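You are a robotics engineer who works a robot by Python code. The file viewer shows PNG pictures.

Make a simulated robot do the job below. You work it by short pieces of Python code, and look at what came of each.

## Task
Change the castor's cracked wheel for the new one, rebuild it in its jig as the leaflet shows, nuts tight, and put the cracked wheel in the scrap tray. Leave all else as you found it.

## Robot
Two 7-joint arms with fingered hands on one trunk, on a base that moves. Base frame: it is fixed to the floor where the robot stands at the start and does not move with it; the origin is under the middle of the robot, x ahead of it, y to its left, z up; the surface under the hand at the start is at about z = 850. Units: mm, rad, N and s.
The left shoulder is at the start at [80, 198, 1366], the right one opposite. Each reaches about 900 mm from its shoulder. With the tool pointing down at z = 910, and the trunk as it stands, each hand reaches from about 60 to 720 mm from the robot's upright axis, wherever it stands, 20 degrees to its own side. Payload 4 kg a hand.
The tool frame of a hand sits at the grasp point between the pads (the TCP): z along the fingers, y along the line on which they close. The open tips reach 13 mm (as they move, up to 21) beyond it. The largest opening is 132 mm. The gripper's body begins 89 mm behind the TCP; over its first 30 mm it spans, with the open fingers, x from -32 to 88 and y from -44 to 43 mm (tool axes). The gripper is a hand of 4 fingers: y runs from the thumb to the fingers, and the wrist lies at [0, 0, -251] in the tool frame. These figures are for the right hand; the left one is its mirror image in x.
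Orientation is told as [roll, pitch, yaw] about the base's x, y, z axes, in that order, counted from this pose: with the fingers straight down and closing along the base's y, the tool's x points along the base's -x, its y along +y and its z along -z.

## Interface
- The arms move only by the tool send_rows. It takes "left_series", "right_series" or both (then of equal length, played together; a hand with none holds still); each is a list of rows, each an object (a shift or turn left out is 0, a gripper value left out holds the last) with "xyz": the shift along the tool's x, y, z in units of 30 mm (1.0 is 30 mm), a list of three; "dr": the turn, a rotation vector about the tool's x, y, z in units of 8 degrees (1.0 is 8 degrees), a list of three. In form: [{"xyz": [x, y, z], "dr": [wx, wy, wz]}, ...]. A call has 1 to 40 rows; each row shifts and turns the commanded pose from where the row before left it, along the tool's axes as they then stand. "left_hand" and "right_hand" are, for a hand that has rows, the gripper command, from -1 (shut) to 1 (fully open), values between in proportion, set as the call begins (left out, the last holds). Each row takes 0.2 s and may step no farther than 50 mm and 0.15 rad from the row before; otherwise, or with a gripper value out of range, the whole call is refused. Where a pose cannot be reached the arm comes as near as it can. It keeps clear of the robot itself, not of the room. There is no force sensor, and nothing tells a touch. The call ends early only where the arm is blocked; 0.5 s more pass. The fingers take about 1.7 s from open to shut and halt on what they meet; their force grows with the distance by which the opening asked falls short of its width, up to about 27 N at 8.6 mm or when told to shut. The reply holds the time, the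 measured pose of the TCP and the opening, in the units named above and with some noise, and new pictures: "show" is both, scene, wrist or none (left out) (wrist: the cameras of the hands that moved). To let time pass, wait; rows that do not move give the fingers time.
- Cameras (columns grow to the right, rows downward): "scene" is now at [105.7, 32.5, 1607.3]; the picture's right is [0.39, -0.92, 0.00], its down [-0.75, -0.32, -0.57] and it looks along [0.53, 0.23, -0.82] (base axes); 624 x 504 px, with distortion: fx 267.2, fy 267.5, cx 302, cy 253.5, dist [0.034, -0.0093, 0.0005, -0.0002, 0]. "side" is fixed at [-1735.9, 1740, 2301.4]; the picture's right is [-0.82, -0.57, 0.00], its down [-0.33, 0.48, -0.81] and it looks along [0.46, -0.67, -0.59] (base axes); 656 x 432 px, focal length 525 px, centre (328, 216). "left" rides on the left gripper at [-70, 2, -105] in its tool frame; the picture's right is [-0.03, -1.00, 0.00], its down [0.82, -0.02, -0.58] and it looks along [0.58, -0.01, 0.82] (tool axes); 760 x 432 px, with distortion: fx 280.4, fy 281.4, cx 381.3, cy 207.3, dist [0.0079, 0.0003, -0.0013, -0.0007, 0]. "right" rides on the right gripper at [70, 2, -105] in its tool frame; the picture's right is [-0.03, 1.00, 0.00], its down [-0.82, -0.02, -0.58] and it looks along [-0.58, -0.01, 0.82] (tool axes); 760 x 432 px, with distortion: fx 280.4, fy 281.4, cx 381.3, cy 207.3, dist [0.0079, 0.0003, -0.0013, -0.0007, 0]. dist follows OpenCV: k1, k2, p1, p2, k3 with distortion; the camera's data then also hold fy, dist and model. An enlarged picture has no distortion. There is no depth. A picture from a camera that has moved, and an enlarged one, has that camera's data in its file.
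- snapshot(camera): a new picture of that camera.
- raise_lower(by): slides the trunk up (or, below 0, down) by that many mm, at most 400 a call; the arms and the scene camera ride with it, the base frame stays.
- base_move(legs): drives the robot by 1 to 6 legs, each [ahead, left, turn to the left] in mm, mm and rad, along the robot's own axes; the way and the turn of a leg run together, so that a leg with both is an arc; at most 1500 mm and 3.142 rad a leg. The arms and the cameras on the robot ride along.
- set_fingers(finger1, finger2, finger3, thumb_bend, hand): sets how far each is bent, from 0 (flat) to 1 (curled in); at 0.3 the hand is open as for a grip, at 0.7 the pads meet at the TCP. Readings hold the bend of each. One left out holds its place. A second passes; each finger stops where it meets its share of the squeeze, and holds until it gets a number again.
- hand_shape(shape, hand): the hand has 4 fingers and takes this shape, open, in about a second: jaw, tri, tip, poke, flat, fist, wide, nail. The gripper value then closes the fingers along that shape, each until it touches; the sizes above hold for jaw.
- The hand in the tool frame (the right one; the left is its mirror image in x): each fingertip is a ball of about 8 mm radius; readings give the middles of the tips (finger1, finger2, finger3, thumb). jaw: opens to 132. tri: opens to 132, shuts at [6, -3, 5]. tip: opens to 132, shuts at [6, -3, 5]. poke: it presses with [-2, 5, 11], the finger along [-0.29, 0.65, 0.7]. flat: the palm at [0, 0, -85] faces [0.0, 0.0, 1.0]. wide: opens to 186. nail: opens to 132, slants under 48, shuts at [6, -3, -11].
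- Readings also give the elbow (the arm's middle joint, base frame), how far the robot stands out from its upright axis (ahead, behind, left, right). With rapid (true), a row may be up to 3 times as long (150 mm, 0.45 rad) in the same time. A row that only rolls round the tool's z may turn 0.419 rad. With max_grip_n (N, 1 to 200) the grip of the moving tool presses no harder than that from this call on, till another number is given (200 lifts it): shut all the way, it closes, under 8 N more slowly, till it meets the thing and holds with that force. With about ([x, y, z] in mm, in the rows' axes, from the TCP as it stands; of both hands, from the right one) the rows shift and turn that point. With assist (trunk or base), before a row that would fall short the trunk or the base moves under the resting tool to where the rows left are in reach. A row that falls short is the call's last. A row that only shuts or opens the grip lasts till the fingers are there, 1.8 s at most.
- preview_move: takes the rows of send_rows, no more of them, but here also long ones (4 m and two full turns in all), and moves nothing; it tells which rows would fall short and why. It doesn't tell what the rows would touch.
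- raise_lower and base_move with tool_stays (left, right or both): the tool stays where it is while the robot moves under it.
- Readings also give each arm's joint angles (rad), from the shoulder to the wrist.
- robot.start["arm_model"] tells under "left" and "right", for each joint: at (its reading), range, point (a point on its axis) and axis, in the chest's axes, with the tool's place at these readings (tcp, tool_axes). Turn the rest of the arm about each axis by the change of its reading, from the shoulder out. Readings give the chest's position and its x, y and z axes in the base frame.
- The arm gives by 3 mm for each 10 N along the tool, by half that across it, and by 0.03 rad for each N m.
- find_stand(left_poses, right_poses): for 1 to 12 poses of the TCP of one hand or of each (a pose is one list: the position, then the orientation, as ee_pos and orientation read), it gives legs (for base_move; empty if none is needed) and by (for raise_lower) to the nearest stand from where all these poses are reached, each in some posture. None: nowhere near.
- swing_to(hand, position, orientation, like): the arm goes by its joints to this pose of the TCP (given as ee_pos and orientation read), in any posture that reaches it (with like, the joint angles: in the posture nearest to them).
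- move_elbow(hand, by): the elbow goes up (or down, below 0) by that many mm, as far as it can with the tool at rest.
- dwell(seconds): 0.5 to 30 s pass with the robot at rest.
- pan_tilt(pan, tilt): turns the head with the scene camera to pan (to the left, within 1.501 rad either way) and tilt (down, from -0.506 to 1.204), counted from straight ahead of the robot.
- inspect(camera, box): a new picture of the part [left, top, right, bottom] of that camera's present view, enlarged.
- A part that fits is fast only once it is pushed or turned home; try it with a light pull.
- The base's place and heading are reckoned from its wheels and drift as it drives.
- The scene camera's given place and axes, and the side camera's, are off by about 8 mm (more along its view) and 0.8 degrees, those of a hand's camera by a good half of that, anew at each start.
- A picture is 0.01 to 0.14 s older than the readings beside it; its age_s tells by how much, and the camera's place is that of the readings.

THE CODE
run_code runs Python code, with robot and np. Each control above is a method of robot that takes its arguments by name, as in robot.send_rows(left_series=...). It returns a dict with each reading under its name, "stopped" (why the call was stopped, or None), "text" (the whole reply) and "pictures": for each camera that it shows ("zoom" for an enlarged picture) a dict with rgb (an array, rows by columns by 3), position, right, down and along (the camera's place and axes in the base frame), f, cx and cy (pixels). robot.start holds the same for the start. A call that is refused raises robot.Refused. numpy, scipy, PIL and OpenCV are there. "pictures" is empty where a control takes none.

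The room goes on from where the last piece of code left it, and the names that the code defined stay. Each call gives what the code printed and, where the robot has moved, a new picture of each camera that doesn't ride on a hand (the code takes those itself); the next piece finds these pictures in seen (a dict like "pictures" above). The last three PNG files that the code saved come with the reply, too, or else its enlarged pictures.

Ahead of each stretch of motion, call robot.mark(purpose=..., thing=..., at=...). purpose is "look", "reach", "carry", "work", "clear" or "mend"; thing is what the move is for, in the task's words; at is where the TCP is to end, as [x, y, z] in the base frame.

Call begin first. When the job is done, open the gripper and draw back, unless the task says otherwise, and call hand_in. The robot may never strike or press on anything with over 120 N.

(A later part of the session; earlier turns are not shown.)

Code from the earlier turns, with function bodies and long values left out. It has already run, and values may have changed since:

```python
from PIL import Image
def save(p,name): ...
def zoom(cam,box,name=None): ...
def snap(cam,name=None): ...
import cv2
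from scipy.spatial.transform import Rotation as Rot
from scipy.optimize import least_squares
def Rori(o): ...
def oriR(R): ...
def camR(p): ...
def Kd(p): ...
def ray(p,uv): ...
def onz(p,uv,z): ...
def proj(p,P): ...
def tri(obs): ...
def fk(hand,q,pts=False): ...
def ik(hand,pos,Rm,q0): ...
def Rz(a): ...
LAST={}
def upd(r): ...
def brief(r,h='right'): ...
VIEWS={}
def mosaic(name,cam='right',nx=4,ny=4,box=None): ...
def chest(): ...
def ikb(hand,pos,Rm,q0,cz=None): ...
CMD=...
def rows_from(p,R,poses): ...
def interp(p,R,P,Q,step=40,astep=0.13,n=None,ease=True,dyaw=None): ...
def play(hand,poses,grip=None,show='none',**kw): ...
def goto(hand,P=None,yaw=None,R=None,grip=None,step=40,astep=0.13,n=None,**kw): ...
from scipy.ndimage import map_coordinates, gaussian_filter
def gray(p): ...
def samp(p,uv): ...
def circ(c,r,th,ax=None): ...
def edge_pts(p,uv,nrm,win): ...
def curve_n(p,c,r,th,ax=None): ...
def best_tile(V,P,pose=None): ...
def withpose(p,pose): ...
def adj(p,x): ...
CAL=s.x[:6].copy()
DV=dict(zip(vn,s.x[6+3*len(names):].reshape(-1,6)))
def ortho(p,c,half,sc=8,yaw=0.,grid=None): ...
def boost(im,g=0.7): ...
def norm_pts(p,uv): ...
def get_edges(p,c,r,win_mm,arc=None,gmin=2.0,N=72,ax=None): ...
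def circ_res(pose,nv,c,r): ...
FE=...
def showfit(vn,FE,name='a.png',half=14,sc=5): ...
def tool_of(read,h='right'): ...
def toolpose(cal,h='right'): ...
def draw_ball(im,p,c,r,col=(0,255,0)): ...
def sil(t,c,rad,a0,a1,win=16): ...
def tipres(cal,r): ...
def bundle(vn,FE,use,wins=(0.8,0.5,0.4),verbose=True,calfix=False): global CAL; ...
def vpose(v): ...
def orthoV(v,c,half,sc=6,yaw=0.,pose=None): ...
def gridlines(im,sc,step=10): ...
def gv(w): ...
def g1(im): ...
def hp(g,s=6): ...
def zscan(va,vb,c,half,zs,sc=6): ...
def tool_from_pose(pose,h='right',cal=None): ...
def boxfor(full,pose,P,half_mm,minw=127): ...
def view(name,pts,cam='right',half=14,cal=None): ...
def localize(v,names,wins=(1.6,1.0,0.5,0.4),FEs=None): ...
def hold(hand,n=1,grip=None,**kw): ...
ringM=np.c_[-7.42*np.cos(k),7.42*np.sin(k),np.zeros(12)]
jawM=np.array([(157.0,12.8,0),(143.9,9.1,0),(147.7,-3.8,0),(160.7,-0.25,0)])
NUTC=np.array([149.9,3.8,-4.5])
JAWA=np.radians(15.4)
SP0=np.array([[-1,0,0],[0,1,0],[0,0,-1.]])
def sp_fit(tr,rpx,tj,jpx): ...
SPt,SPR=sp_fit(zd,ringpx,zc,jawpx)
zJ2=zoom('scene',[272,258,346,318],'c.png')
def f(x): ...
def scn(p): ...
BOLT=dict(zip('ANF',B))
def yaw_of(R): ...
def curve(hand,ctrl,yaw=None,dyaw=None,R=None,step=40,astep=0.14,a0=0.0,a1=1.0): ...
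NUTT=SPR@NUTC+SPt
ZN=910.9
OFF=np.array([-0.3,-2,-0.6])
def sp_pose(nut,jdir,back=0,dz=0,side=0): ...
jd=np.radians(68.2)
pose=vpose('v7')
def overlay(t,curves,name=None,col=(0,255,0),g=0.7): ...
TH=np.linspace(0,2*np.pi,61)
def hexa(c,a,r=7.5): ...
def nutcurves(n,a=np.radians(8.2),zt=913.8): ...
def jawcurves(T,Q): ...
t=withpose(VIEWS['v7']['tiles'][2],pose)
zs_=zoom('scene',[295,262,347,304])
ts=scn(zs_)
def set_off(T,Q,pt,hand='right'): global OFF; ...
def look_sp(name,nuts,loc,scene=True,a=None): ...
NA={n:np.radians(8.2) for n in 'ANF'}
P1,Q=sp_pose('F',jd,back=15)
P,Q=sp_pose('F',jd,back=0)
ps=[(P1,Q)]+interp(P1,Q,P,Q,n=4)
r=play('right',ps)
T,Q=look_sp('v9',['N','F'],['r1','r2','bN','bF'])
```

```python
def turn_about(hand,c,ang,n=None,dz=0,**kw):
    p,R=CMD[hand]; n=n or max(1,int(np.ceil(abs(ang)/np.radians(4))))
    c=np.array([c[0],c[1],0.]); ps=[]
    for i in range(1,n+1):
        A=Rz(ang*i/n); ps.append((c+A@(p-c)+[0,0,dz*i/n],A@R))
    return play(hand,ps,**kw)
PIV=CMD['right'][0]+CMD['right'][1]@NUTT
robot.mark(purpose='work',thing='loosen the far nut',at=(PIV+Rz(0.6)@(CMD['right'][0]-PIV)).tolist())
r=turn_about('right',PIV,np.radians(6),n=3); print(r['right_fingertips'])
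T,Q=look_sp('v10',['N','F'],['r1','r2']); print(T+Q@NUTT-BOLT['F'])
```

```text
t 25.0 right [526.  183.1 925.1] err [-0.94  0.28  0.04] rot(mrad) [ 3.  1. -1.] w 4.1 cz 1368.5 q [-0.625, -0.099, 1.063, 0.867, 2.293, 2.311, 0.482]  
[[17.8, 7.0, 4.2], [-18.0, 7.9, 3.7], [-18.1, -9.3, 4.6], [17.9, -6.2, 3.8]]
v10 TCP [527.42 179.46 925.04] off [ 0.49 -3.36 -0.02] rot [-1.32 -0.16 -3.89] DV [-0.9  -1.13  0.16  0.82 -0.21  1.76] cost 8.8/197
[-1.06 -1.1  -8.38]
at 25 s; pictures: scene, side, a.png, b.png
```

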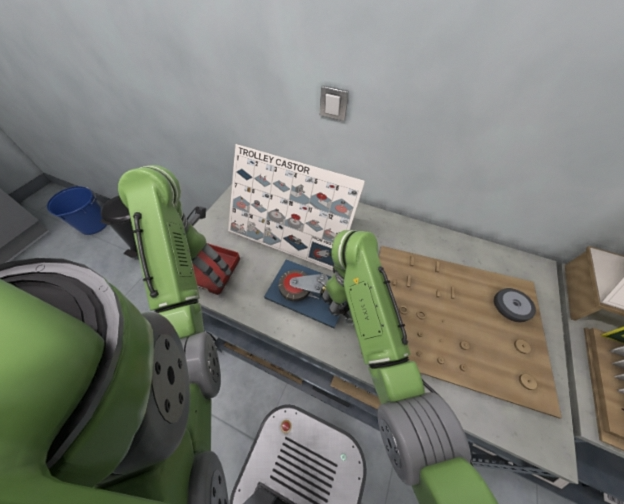

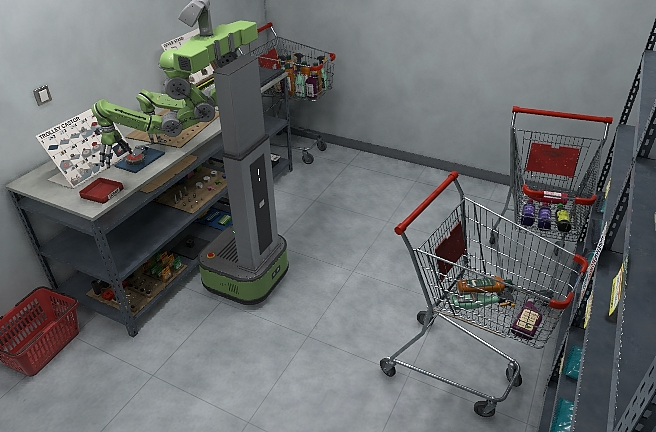

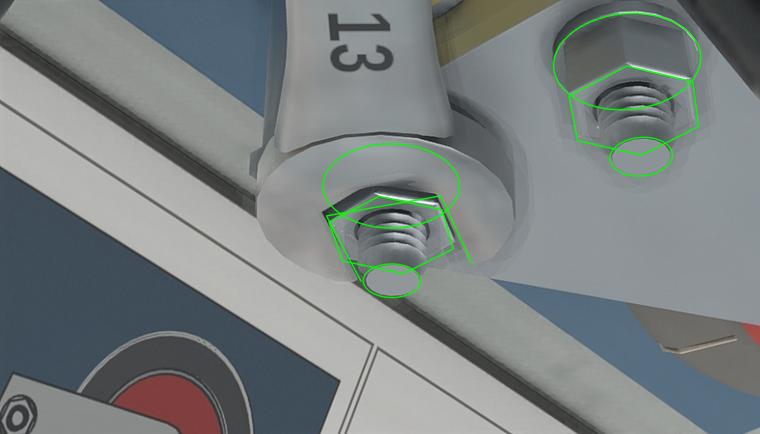

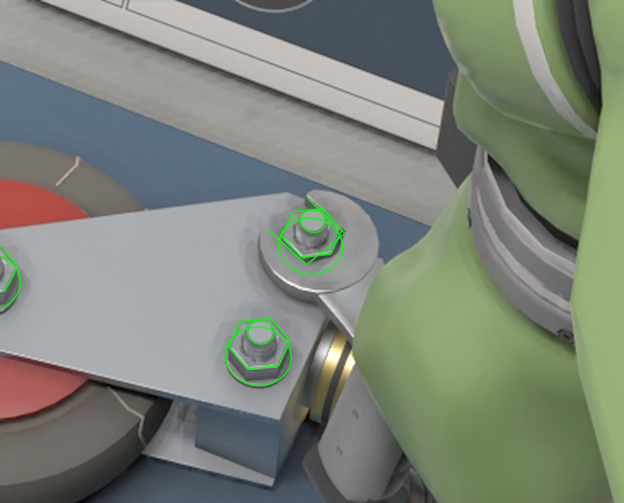

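```python
r=turn_about('right',PIV,np.radians(7),n=3); print(r['right_fingertips'])
T,Q=look_sp('v11',['N','F'],['r1','r2']); print(T+Q@NUTT-BOLT['F'])
```

```text
t 25.9 right [538.  175.9 925.5] err [ 0.13 -1.53  0.44] rot(mrad) [-2. -0.  2.] w 4.1 cz 1366.7 q [-0.599, -0.08, 1.068, 0.831, 2.306, 2.292, 0.34]  
[[17.8, 7.0, 4.2], [-18.0, 7.9, 3.7], [-18.1, -9.3, 4.6], [17.9, -6.2, 3.8]]
v11 TCP [538.89 173.38 924.71] off [ 1.02 -4.05 -0.35] rot [-4.21 -0.03  2.66] DV [-1.25 -1.49 -0.28  1.25 -0.82  0.87] cost 9.0/150
[-1.12 -1.53 -8.99]
at 26 s; pictures: scene, side, a.png, b.png
```

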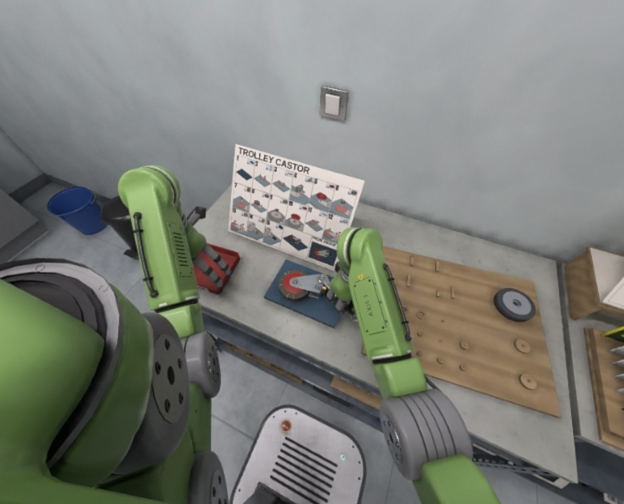

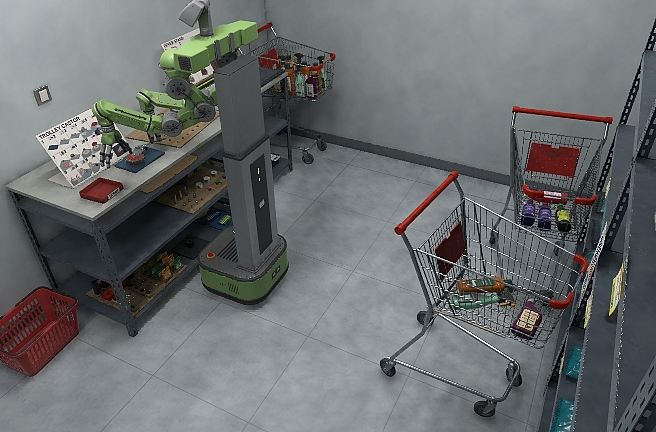

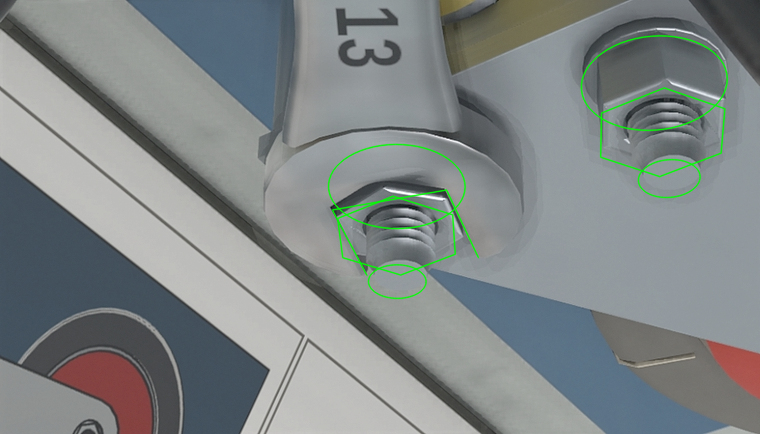

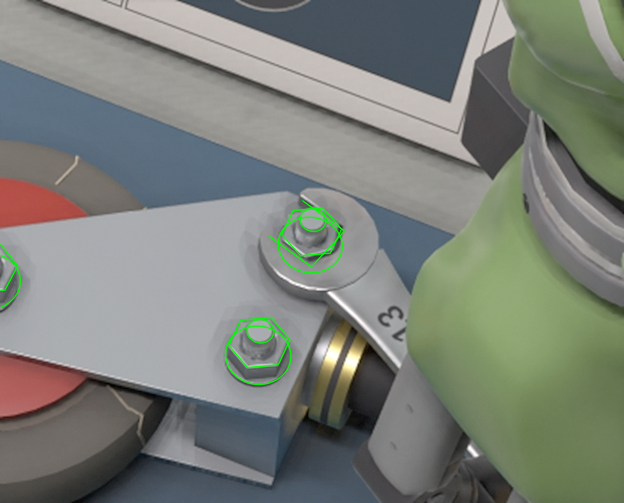

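```python
r=turn_about('right',PIV,np.radians(37),n=7); print(r['right_fingertips'])
T,Q=look_sp('v12',['N','F'],['bN','bF']); print(T+Q@NUTT-BOLT['F'])
def topview(v,n,z=913.8,half=14,sc=12,a=None):
    t=best_tile(VIEWS[v],BOLT[n]-[0,0,5],vpose(v)); return gridlines(boost(ortho(t,[*BOLT[n][:2],z],half,sc)),sc,5)
Image.fromarray(np.hstack([topview(v,'F') for v in ['v9','v11','v12']])).save('c.png')
```

```text
t 27.7 right [600.7 171.2 925.8] err [-0.37 -1.54  0.74] rot(mrad) [ 0.  0. -1.] w 4.1 cz 1366.1 q [-0.504, 0.127, 1.004, 0.613, 2.386, 2.164, -0.314]  
[[17.8, 7.0, 4.2], [-18.0, 7.9, 3.7], [-18.1, -9.3, 4.6], [17.9, -6.2, 3.8]]
v12 TCP [600.77 171.13 926.03] off [-0.29 -1.6   0.97] rot [ 0.96 -0.35  0.1 ] DV [ 0.56  0.83  0.13 -0.82  1.    0.37] cost 27.6/118
[-2.19  0.88 -7.2 ]
at 28 s; pictures: scene, side, a.png, b.png, c.png
```

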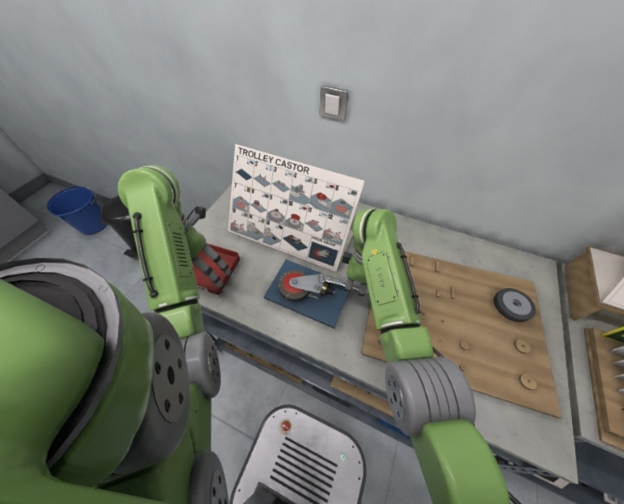

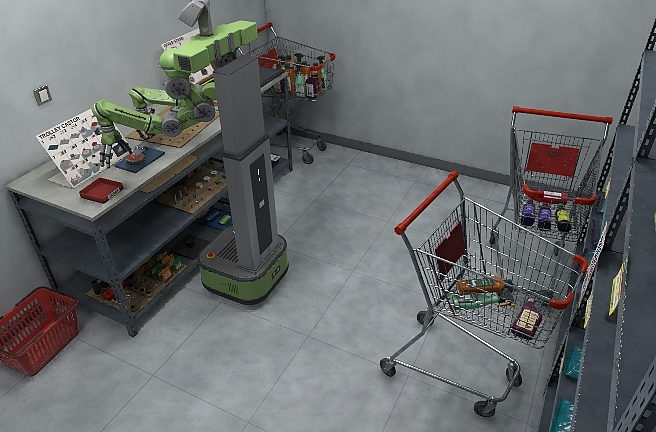

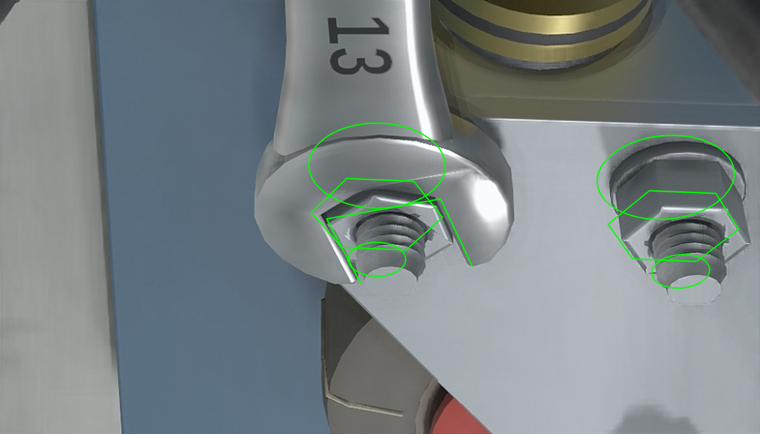

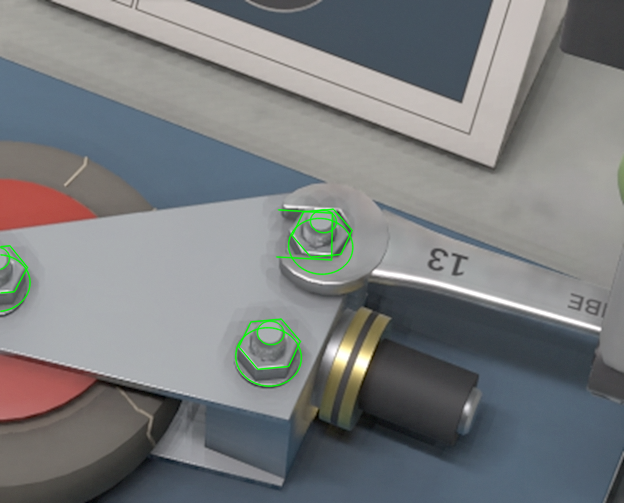

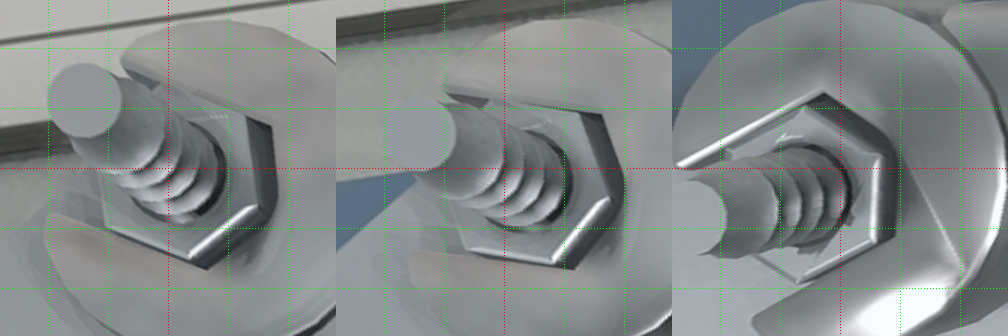

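```python
NA['F']=np.radians(8.2+49)
def jawdir(): return yaw_of(CMD['right'][1])+JAWA
def dvec(a): return np.array([np.cos(a),np.sin(a),0.])
OFF=np.array([1.5,-2.8,-0.5])
p,R=CMD['right']; d=dvec(jawdir())
P,Q=sp_pose('N',jd,back=21)
robot.mark(purpose='carry',thing='spanner to the near nut',at=P.tolist())
ps=interp(p,R,p-20*d,R,n=2)
CM=[a.copy() for a in CMD['right']]; CMD['right']=list(ps[-1])
ps+=curve('right',[p-45*d+[0,0,3],P-28*dvec(jd)+[0,0,3],P],yaw=jd-JAWA,step=30); CMD['right']=CM
J=np.array([a+b@NUTT+OFF for a,b in ps]); print(np.linalg.norm(J[:,:2]-BOLT['N'][:2],axis=1),np.linalg.norm(J[:,:2]-BOLT['F'][:2],axis=1))
r=play('right',ps); print(r['right_fingertips'])
def seed(v,off=None,hand='right'):
    """start the pose from the commanded one plus the last offset"""
    c=VIEWS[v]['cmd']; full=VIEWS[v]['full']; pose=adj(full,CAL); T,Q=tool_from_pose(pose)
    DV[v]=np.r_[camR(full).T@(c[0]+(OFF if off is None else off)-T),0,0,0]
def localize(v,names,wins=(1.2,0.8,0.5,0.4),FEs=None,quiet=False):
    FEs=FE if FEs is None else FEs; seed(v); D0=DV[v].copy()
    for win in wins:
        pose=vpose(v); E=[]
        for n in names:
            t=best_tile(VIEWS[v],FEs[n][0],pose)
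            for r_ in FEs[n][1]:
                e=get_edges(t,FEs[n][0],r_,win,arc=FEs[n][2] if len(FEs[n])>2 else None)
                if len(e)>8: E.append((norm_pts(t,e),FEs[n][0],r_,np.linalg.norm(FEs[n][0]-pose[0])/t['f']))
        def f(D):
            ps=adj(VIEWS[v]['full'],CAL+D); res=[(D-D0)[:3]/0.7,D[3:]/2]
            for nv,c,r_,mm in E:
                d=circ_res(ps,nv,c,r_)/mm/2; res.append(np.sign(d)*np.sqrt(0.5*np.log1p(d*d/0.5)))
            return np.concatenate(res)
        s=least_squares(f,DV[v]); DV[v]=s.x
    T,Q=tool_from_pose(vpose(v)); c=VIEWS[v]['cmd']
    if not quiet: print(v,'TCP',T,'off',T-c[0],'rot',1000*Rot.from_matrix(Q@c[1].T).as_rotvec(),'DV',DV[v],'cost %.1f/%d'%(s.cost,len(s.fun)))
    return T,Q
T,Q=look_sp('v13',['F','N'],['r1','r2','bN','bF']); print(T+Q@NUTT-BOLT['N'])
Image.fromarray(np.hstack([topview(v,'F') for v in ['v9','v10','v11','v13']])).save('c.png')
```

```text
[38.23 44.69 48.38 42.44 36.07 30.83 27.63 26.99 26.78 21.  ] [10.12 20.11 26.74 27.73 29.58 33.72 39.73 46.73 52.37 48.06]
t 30.1 right [475.  162.6 924.2] err [-2.08 -1.88 -1.02] rot(mrad) [-3.  1. -2.] w 4.1 cz 1367.4 q [-0.681, -0.3, 1.117, 1.059, 2.231, 2.402, 0.578]  
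[[17.8, 7.0, 4.2], [-18.0, 7.9, 3.7], [-18.1, -9.3, 4.6], [17.9, -6.2, 3.8]]
v13 TCP [478.77 161.68 924.9 ] off [ 1.68 -2.81 -0.32] rot [-2.89 -2.08  0.38] DV [-1.58 -0.47 -0.66 -1.78 -0.08 -2.11] cost 36.0/252
[ -7.62 -19.52  -8.53]
at 30 s; pictures: scene, side, a.png, b.png, c.png
```

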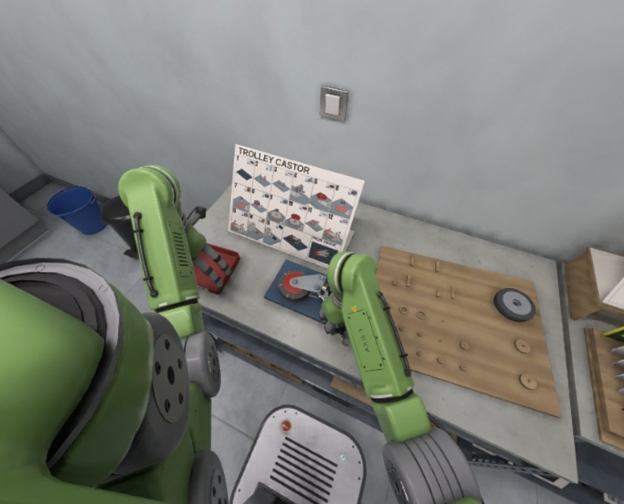

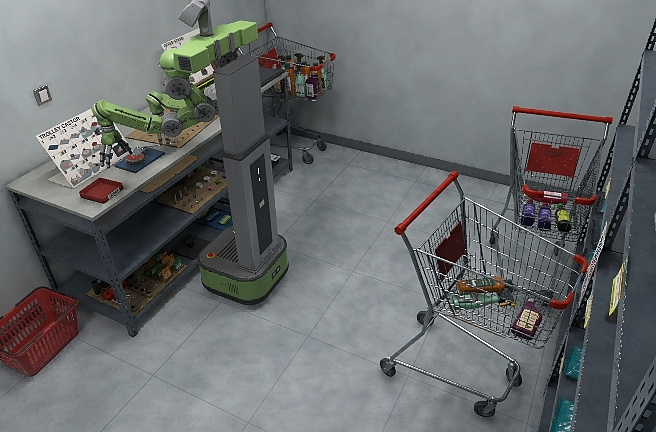

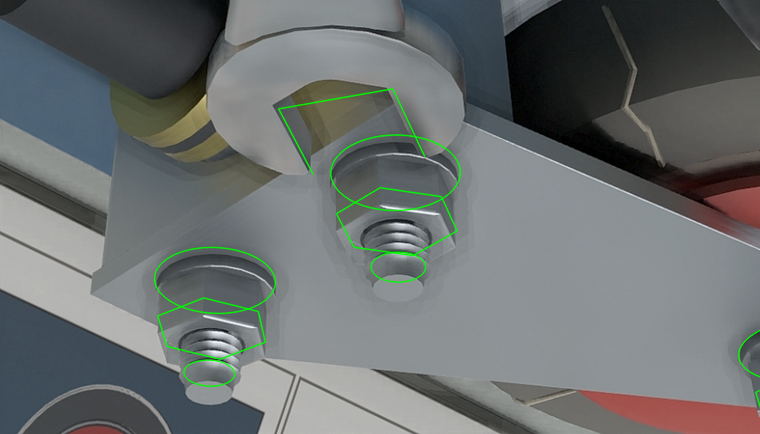

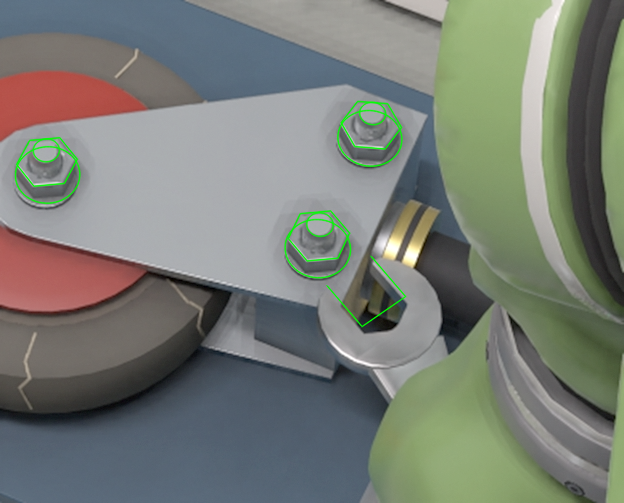

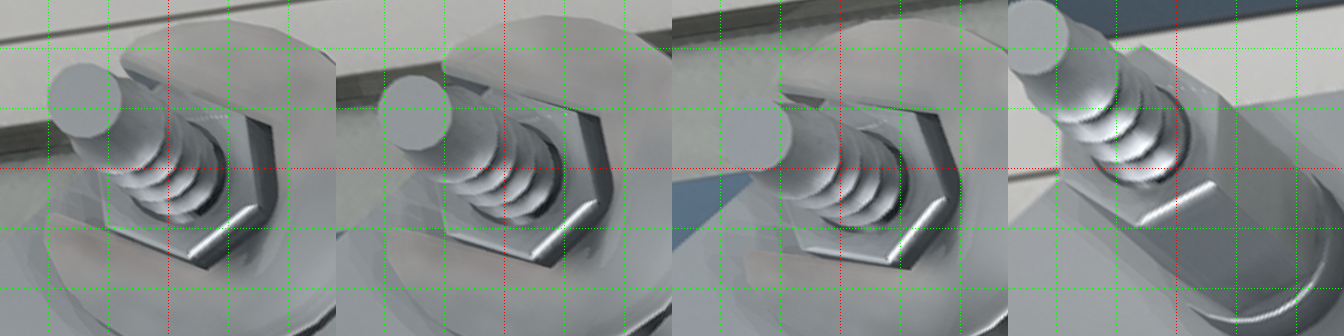

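```python
def find_disc(t,c,r,rng=3.5,arc=None,flat=True):
    th=np.linspace(0,2*np.pi,48,endpoint=False) if arc is None else np.radians(np.concatenate([np.arange(a,b,6) for a,b in arc]))
    uv,n=curve_n(t,c,r,th); c0=proj(t,np.array(c,float))
    sc=t['f']/((np.array(c)-t['position'])@camR(t)[:,2]); m=int(rng*sc)
    g=gray(t).mean(-1); gy,gx=np.gradient(g)
    inner=np.vstack([proj(t,circ(c,r*k,np.linspace(0,2*np.pi,int(30*k),endpoint=False))) for k in (0.3,0.55,0.8)])
    def score(S):
        U=uv[None]+S[:,None]; co=[U[...,1],U[...,0]]
        G=np.abs(map_coordinates(gx,co,order=1,mode='constant')*n[:,0]+map_coordinates(gy,co,order=1,mode='constant')*n[:,1])
        s=np.sqrt(np.minimum(G,8)).mean(1)
        if flat:
            U=inner[None]+S[:,None]; I=map_coordinates(g,[U[...,1],U[...,0]],order=1,mode='nearest'); s=s-0.5*np.sqrt(I.std(1))
        return s
    a=np.arange(-m,m+1,1.); S=np.stack(np.meshgrid(a,a),-1).reshape(-1,2); b=S[np.argmax(score(S))]
    a=np.arange(-1,1.01,.2); S=b+np.stack(np.meshgrid(a,a),-1).reshape(-1,2); s=score(S)
    return c0+S[np.argmax(s)],s.max()
BIAS=np.array([1.5,-0.5,0.])
def loc2(v,names,quiet=False,rng=3.5):
    full=VIEWS[v]['full']; D0=np.r_[camR(full).T@BIAS,0,0,0]; DV[v]=D0.copy(); pose=vpose(v); O=[]
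    for n in names:
        c,rs=FE[n][0],FE[n][1]; t=best_tile(VIEWS[v],c,pose); H,W=t['rgb'].shape[:2]; u0=proj(t,c)
        if not(10<u0[0]<W-10 and 10<u0[1]<H-10): continue
        uv,s=find_disc(t,c,rs[0],rng,flat=(len(rs)==1)); O.append((t,uv,c,n,s))
    def f(D):
        ps=adj(full,CAL+D); return np.concatenate([(D-D0)[:3]/0.8,D[3:]/2]+[(proj(withpose(t,ps),c)-uv)/1.5 for t,uv,c,n,s in O])
    s=least_squares(f,D0,loss='soft_l1'); DV[v]=s.x; T,Q=tool_from_pose(vpose(v)); c=VIEWS[v]['cmd']
    VIEWS[v]['obs']=O
    if not quiet: print(v,'TCP',T,'off',T-c[0],'rot',1000*Rot.from_matrix(Q@c[1].T).as_rotvec(),'bias',camR(full)@s.x[:3],'res',[(o[3],round(o[4],1),np.round(1.5*s.fun[6+2*i:8+2*i],1).tolist()) for i,o in enumerate(O)])
    return T,Q
for n in 'ANF': FE['b'+n]=[BOLT[n].copy(),[3.1]]
ims=[]
for v in ['v8','v9','v10','v11','v12','v13']:
    T,Q=loc2(v,['bN','bF']); t=withpose(VIEWS[v]['tiles'][-1],vpose(v))
    ims.append(overlay(t,sum([nutcurves(n,NA[n]) for n in 'NF'],[]))[::2,::2])
    print('   jaw',T+Q@NUTT)
Image.fromarray(np.vstack([np.hstack(ims[:3]),np.hstack(ims[3:])])).save('a.png')
```

```text
v8 TCP [512.47 166.28 922.64] off [ 2.21 -1.72 -1.08] rot [1.76 0.04 0.64] bias [ 0.59 -1.08 -0.56] res [('bN', np.float64(1.6), [1.1, -0.7]), ('bF', np.float64(2.4), [-1.0, 0.5])]
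   jaw [570.76 247.38 908.96]
v9 TCP [519.17 185.94 924.08] off [ 1.02 -2.54 -0.99] rot [ 1.23  0.37 -2.03] bias [ 0.68 -1.25 -0.48] res [('bN', np.float64(1.5), [1.4, -0.5]), ('bF', np.float64(2.2), [-1.4, 0.3])]
   jaw [577.67 266.88 910.34]
v10 TCP [527.62 179.45 925.07] off [ 0.69 -3.38  0.01] rot [-1.69 -0.65 -2.16] bias [ 0.55 -1.24 -0.75] res [('bN', np.float64(1.7), [0.8, -0.1]), ('bF', np.float64(2.2), [-0.7, -0.2])]
   jaw [577.37 266.01 911.14]
v11 TCP [539.62 173.86 924.88] off [ 1.74 -3.57 -0.19] rot [-3.78 -0.01  3.32] bias [ 1.31 -1.38 -0.49] res [('bN', np.float64(1.6), [1.1, 0.3]), ('bF', np.float64(1.4), [-1.4, -0.6])]
   jaw [577.92 266.02 910.71]
v12 TCP [602.79 169.14 925.14] off [ 1.72 -3.59  0.08] rot [-0.42 -0.84 -0.06] bias [ 1.26 -1.22 -0.42] res [('bN', np.float64(1.5), [0.6, 1.4]), ('bF', np.float64(1.1), [-0.4, -2.2])]
   jaw [578.22 265.92 911.26]
v13 TCP [478.25 161.32 923.09] off [ 1.17 -3.17 -2.13] rot [-4.25  0.44 -1.23] bias [ 0.41 -1.73 -1.36] res [('bN', np.float64(1.5), [0.4, -1.0]), ('bF', np.float64(2.3), [-0.4, 0.6])]
   jaw [536.68 242.23 908.9 ]
at 30 s; pictures: a.png
```

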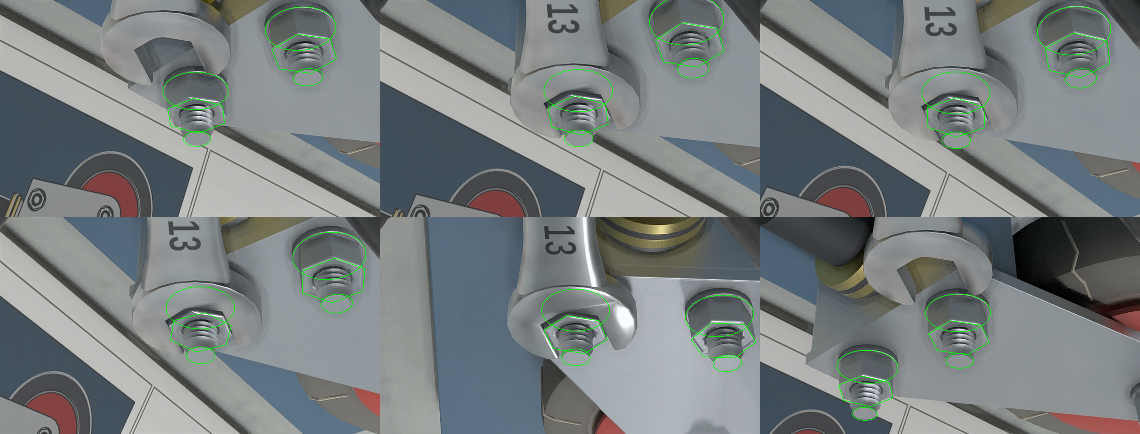

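```python
BIAS=np.array([0.8,-1.3,-0.7])
def look_sp(name,nuts,scene=False):
    view(name,[BOLT[n]-[0,0,4] for n in nuts])
    T,Q=loc2(name,['b'+n for n in nuts]); pose=vpose(name)
    t=withpose(VIEWS[name]['tiles'][-1],pose)
    cv=sum([nutcurves(n,NA[n]) for n in 'ANF'],[])+jawcurves(T,Q)
    overlay(t,cv,'a.png')
    if scene:
        u=proj(scn(snap('scene')),BOLT[nuts[-1]]); ts=scn(zoom('scene',[u[0]-26,u[1]-18,u[0]+26,u[1]+24])); overlay(ts,cv,'b.png')
    e=T+Q@NUTT-[*BOLT[nuts[-1]][:2],ZN]; j=jawdir(); print('jaw along %.1f side %.1f up %.1f'%(e@dvec(j),e@dvec(j+np.pi/2),e[2]))
    return T,Q
set_off(T,Q,NUTT); OFF[2]+=0.3
robot.mark(purpose='work',thing='loosen the near nut',at=sp_pose('N',jd)[0].tolist())
P1,Q=sp_pose('N',jd,back=15); P,Q=sp_pose('N',jd,back=0)
r=play('right',[(P1,Q)]+interp(P1,Q,P,Q,n=4))
T,Q=look_sp('v14',['F','N'])
```

```text
OFF [ 1.26 -3.3  -2.5 ]
t 32.2 right [485.5 184.6 926. ] err [ 0.38  0.12 -0.92] rot(mrad) [0. 4. 0.] w 0.1 cz 1367.4 q [-0.698, -0.197, 1.068, 0.998, 2.243, 2.386, 0.604]  
v14 TCP [487.14 182.7  924.79] off [ 2.02 -1.78 -2.13] rot [-1.76  2.01 -0.05] bias [ 1.54 -1.36 -0.13] res [('bF', np.float64(2.4), [0.3, 0.6]), ('bN', np.float64(1.8), [-0.5, -0.3])]
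jaw along 1.7 side -0.1 up -0.2
at 32 s; pictures: scene, side, a.png
```

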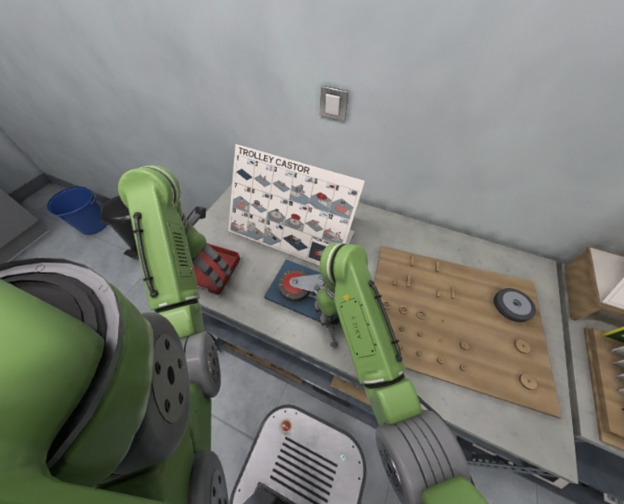

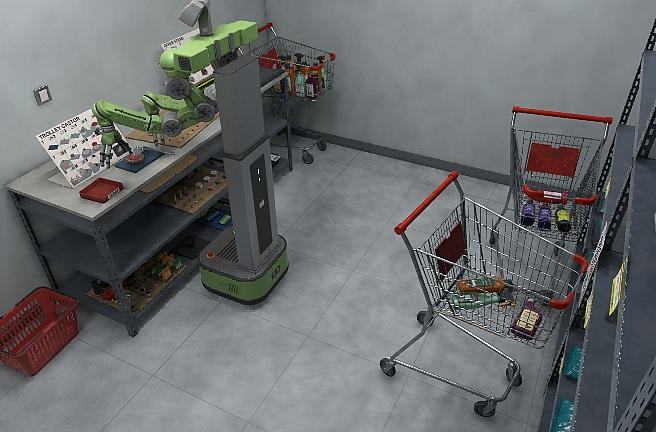

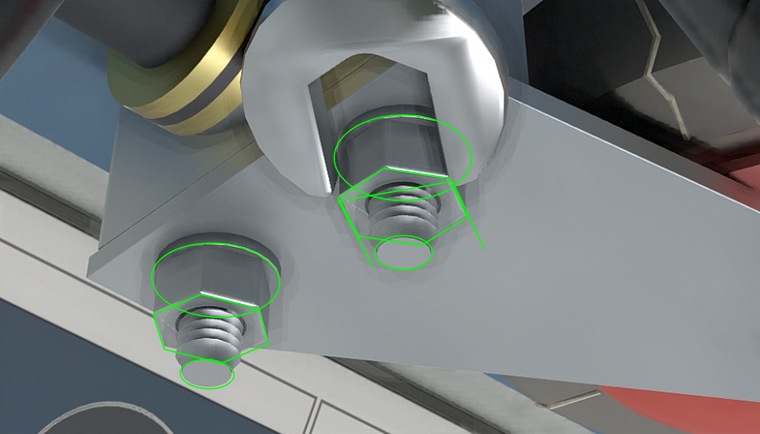

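```python
print(LAST['right_fingertips'])
snap('right','a.png'); zoom('scene',[285,265,385,365],'b.png'); zoom('side',[110,135,190,188],'c.png');
```

```text
[[18.2, 5.2, 4.8], [-18.5, 3.9, 4.7], [-18.1, -5.2, 5.1], [18.4, -4.0, 4.0]]
at 32 s; pictures: a.png, b.png, c.png
```

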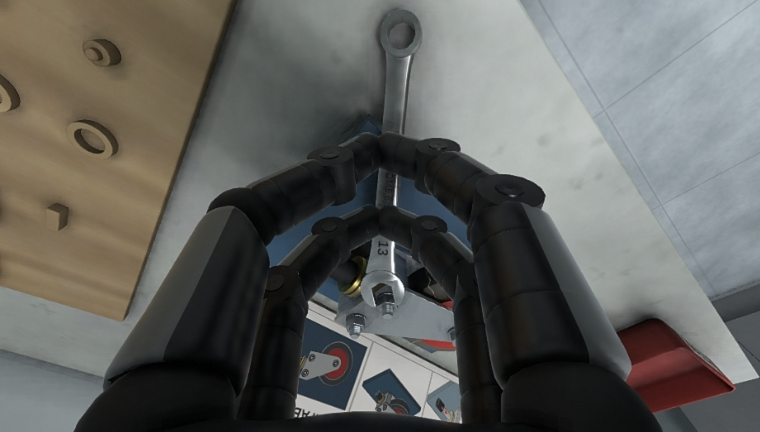

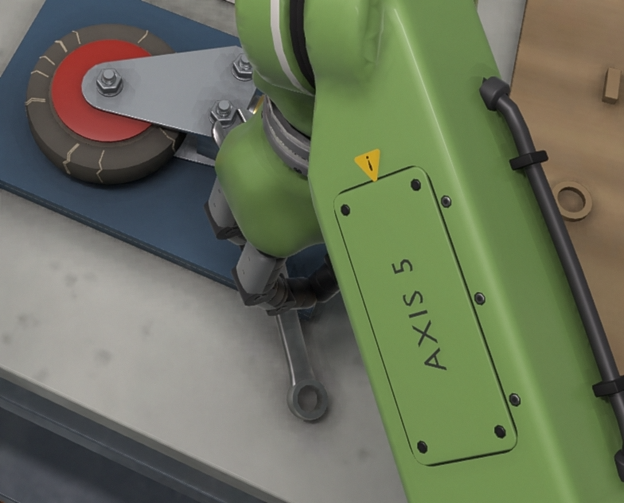

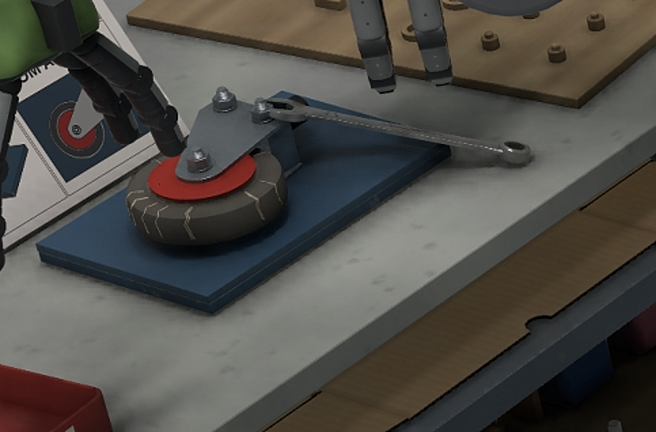

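```python
zr=zoom('right',[338,0,465,72],'a.png'); zj=zoom('right',[322,250,449,322],'b.png'); zsc=zoom('scene',[305,305,365,353],'c.png')
```

```text
at 32 s; pictures: a.png, b.png, c.png
```

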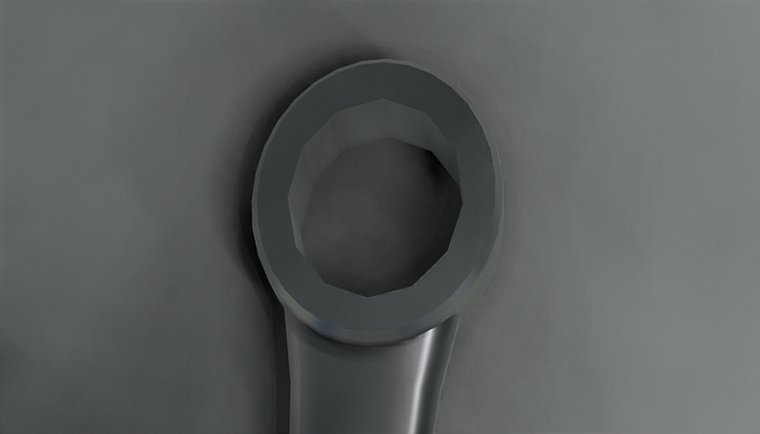

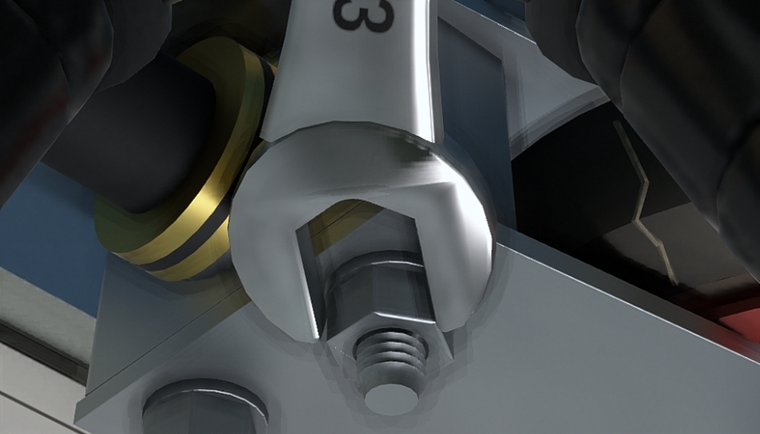

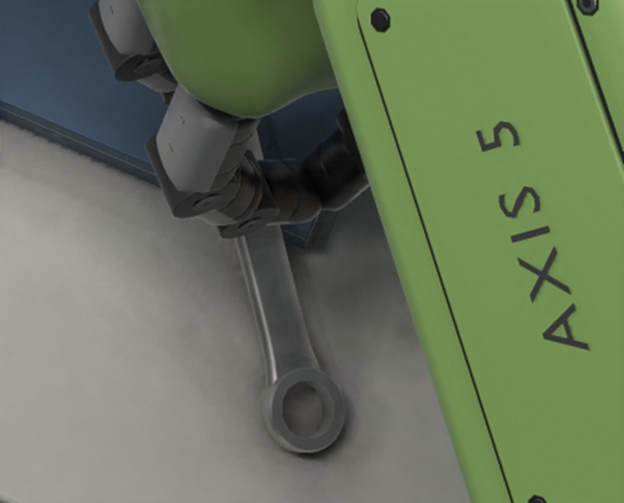

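```python
pose=vpose('v14'); qr=withpose(zr,pose); qj=withpose(zj,pose); qs=scn(zsc)
rp={0:(383,98),1:(425,112),2:(455,150),3:(463,201),4:(447,251),5:(411,286),6:(368,297),7:(326,284),8:(297,247),9:(288,196),10:(302,146),11:(337,112)}
jp=np.array([(438,329),(415,218),(296,230),(319,338)],float)
def f(x):
    R=Rot.from_euler('xyz',x[3:]).as_matrix()
    return np.r_[(proj(qr,ringM[list(rp)]@R.T+x[:3])-list(rp.values())).ravel(),(proj(qj,jawM@R.T+x[:3])-jp).ravel(),(proj(qs,x[:3])-[307,409])]
s=least_squares(f,[450,140,860,0,-0.37,0.98]); SWt=s.x[:3]; SWR=Rot.from_euler('xyz',s.x[3:]).as_matrix()
print(SWt,np.degrees(s.x[3:]),s.fun.std(),s.fun[-10:],'jaw',SWR@NUTC+SWt)
print('jig corner',onz(qs,(305,243),864),onz(qs,(305,243),862))
for u in (31,49,67,85): print(u,SWR@[u,0.6,-4.5]+SWt)
jr=onz(scn(zJ2),[(115,11)],864); print(jr)
```

```text
[443.45 145.43 861.58] [ 11.72 -19.73  45.94] 1.4516874873191858 [-0.43  1.05  0.88  0.96  1.04 -1.01  0.01 -0.89  0.95 -4.05] jaw [539.1  250.93 908.76]
jig corner [480.67 166.85 864.  ] [481.4  167.04 862.  ]
31 [463.67 168.49 868.01]
49 [475.46 180.66 874.09]
67 [487.24 192.84 880.16]
85 [499.02 205.01 886.24]
[[600.25 415.76 864.  ]]
at 32 s; pictures: none, as the robot has not moved
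```

```python
Qg=SWR@SP0; Gp=SWR@[80,0.8,-4.5]+SWt; Pg=Gp-Qg@[0,0,5]
OFF=np.array([1.7,-2.3,-1.5])
robot.mark(purpose='mend',thing='spanner',at=Pg.tolist())
print(Pg,oriR(Qg))
ps=interp(*CMD['right'],Pg-OFF-Qg@[0,0,18],Qg,n=5)
print(robot.preview_move(right_series=rows_from(*CMD['right'],ps))['text'])
r=play('right',ps,grip=gv(25)); print(r['right_fingertips'])
view('v15',[BOLT['F'],BOLT['N']]); T,Q=loc2('v15',['bF','bN'])
print('grip point in tool',Q.T@(Gp-T),np.degrees(Rot.from_matrix(Q.T@Qg).as_rotvec()))
save(VIEWS['v15']['full'],'a.png')
```

```text
[495.18 199.86 889.2 ] [ 0.2  -0.34  0.8 ]
every row is in reach
right fingertips at the last pose, as now bent (base frame): [[476.0, 187.0, 897.0], [501.0, 211.0, 910.0], [508.0, 205.0, 908.0], [483.0, 181.0, 896.0]]
t 33.7 right [493.  195.8 909. ] err [1.03 0.46 1.71] rot(mrad) [ 2.  3. -2.] w 25.4 cz 1367.3 q [-0.569, -0.36, 0.845, 1.408, 2.763, 1.901, 0.888]  
[[18.3, 19.7, 4.7], [-18.2, 19.8, 4.6], [-18.0, -19.9, 4.2], [19.1, -21.1, 4.6]]
v15 TCP [494.64 191.9  908.37] off [ 2.67 -3.45  1.08] rot [ 1.42  2.   -3.36] bias [ 2.07 -2.08 -0.81] res [('bF', np.float64(1.9), [1.4, 0.8]), ('bN', np.float64(1.4), [-2.1, -0.6])]
grip point in tool [ 0.75  0.93 25.73] [ 0.07  0.03 -0.23]
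at 34 s; pictures: scene, side, a.png
```

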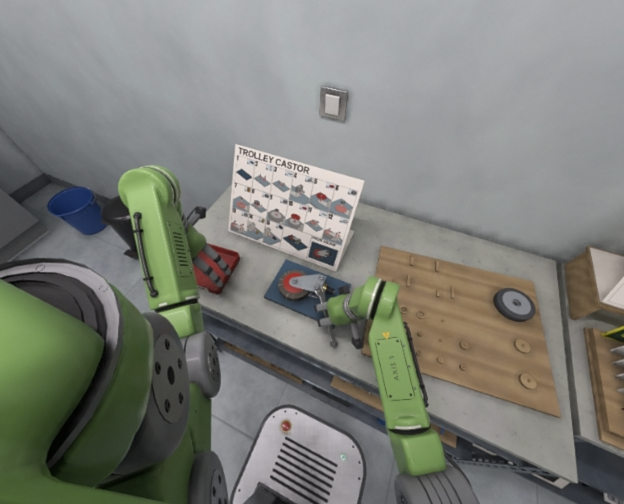

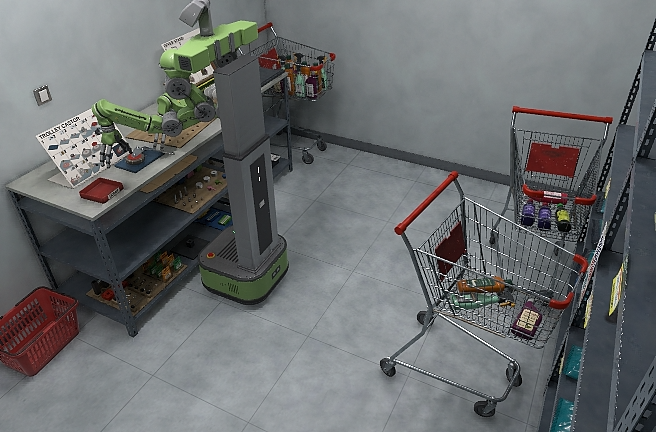

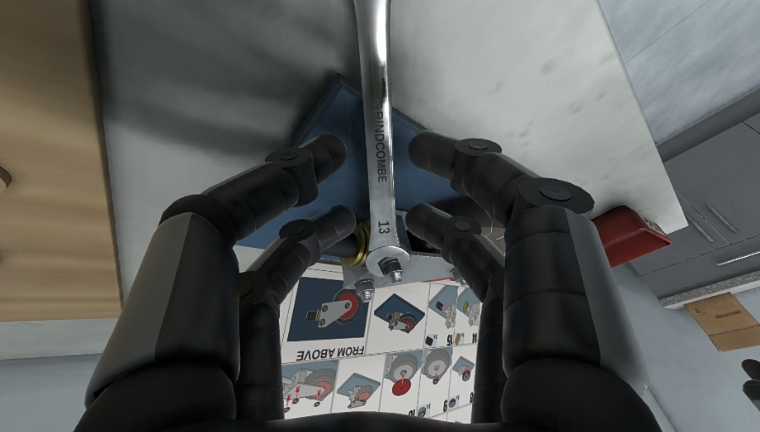

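```python
pose=vpose('v15')
def sp_curves(t,R):
    top=lambda L:np.array(L,float)@R.T+t
    return [top(jawM),top(np.vstack([ringM,ringM[:1]])),top([(46.7,-2,-2.5),(46.7,3,-2.5)]),top([(87,-2,-2.5),(87,3,-2.5)]),top([(112.7,-3,-2.5),(112.7,4,-2.5)]),top([(121.7,-3,-2.5),(121.7,4,-2.5)]),
            top([(25,6.4,-4.5),(110,8.0,-4.5)]),top([(25,-5,-4.5),(110,-6,-4.5)])]
za=withpose(zoom('right',[290,90,480,198]),pose); zb=withpose(zoom('right',[305,205,465,296]),pose)
overlay(za,sp_curves(SWt,SWR),'a.png',g=0.6); overlay(zb,sp_curves(SWt,SWR)+nutcurves('N'),'b.png',g=0.6)
overlay(scn(zoom('scene',[295,280,380,350])),sp_curves(SWt,SWR),'c.png');
```

```text
at 34 s; pictures: a.png, b.png, c.png
```

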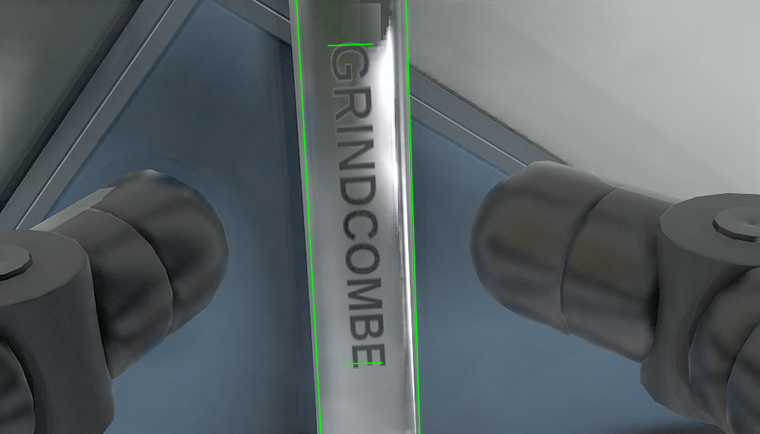

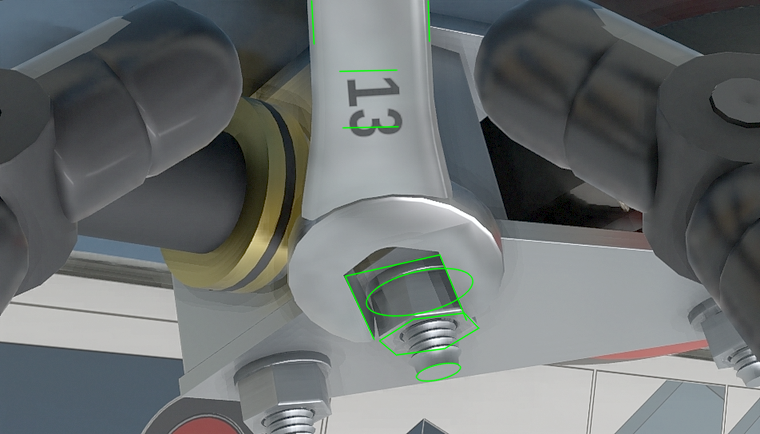

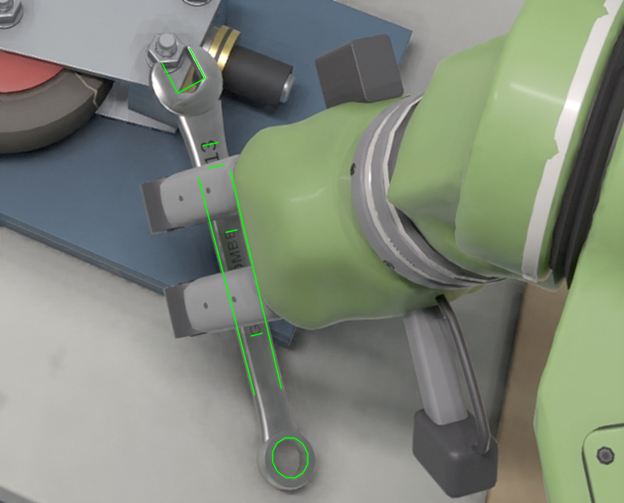

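```python
def nudge(hand,d_tool=None,d_base=None,n=None,step=10,grip=None,**kw):
    p,R=CMD[hand]; P=p+(R@np.array(d_tool,float) if d_tool is not None else np.array(d_base,float))
    return goto(hand,P,R=R,n=n,step=step,grip=grip,**kw)
r=nudge('right',d_tool=[0.7,0.9,20.6],n=3)
view('v16',[BOLT['F'],BOLT['N']]); T,Q=loc2('v16',['bF','bN']); print('grip point in tool',Q.T@(Gp-T))
gp=Q.T@(Gp-T)
if abs(gp[2]-5)<1.2 and abs(gp[1])<2.5:
    r=hold('right',1,grip=-1,max_grip_n=16); print(r['right_fingertips'])
snap('right','a.png'); zoom('right',[300,110,460,310],'b.png');
```

```text
t 34.8 right [492.3 203.2 890.7] err [-0.26 -0.04  2.46] rot(mrad) [0. 0. 0.] w 26.0 cz 1367.4 q [-0.585, -0.328, 0.796, 1.377, 2.789, 1.829, 0.927]  
v16 TCP [495.01 199.77 890.06] off [ 2.45 -3.47  1.83] rot [-0.49 -1.03 -2.52] bias [ 1.89 -2.21 -1.12] res [('bF', np.float64(1.7), [0.2, 0.1]), ('bN', np.float64(1.9), [-0.5, -0.1])]
grip point in tool [ 0.13 -0.22  5.85]
t 35.9 right [493.  202.1 888.4] err [ 0.44 -1.14  0.16] rot(mrad) [0. 0. 0.] w 12.4 cz 1367.3 q [-0.585, -0.328, 0.792, 1.377, 2.793, 1.824, 0.927]  
[[18.1, 12.2, 4.5], [-17.8, 12.6, 3.6], [-18.3, -12.7, 6.0], [18.2, -12.2, 4.1]]
at 36 s; pictures: scene, side, a.png, b.png
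```

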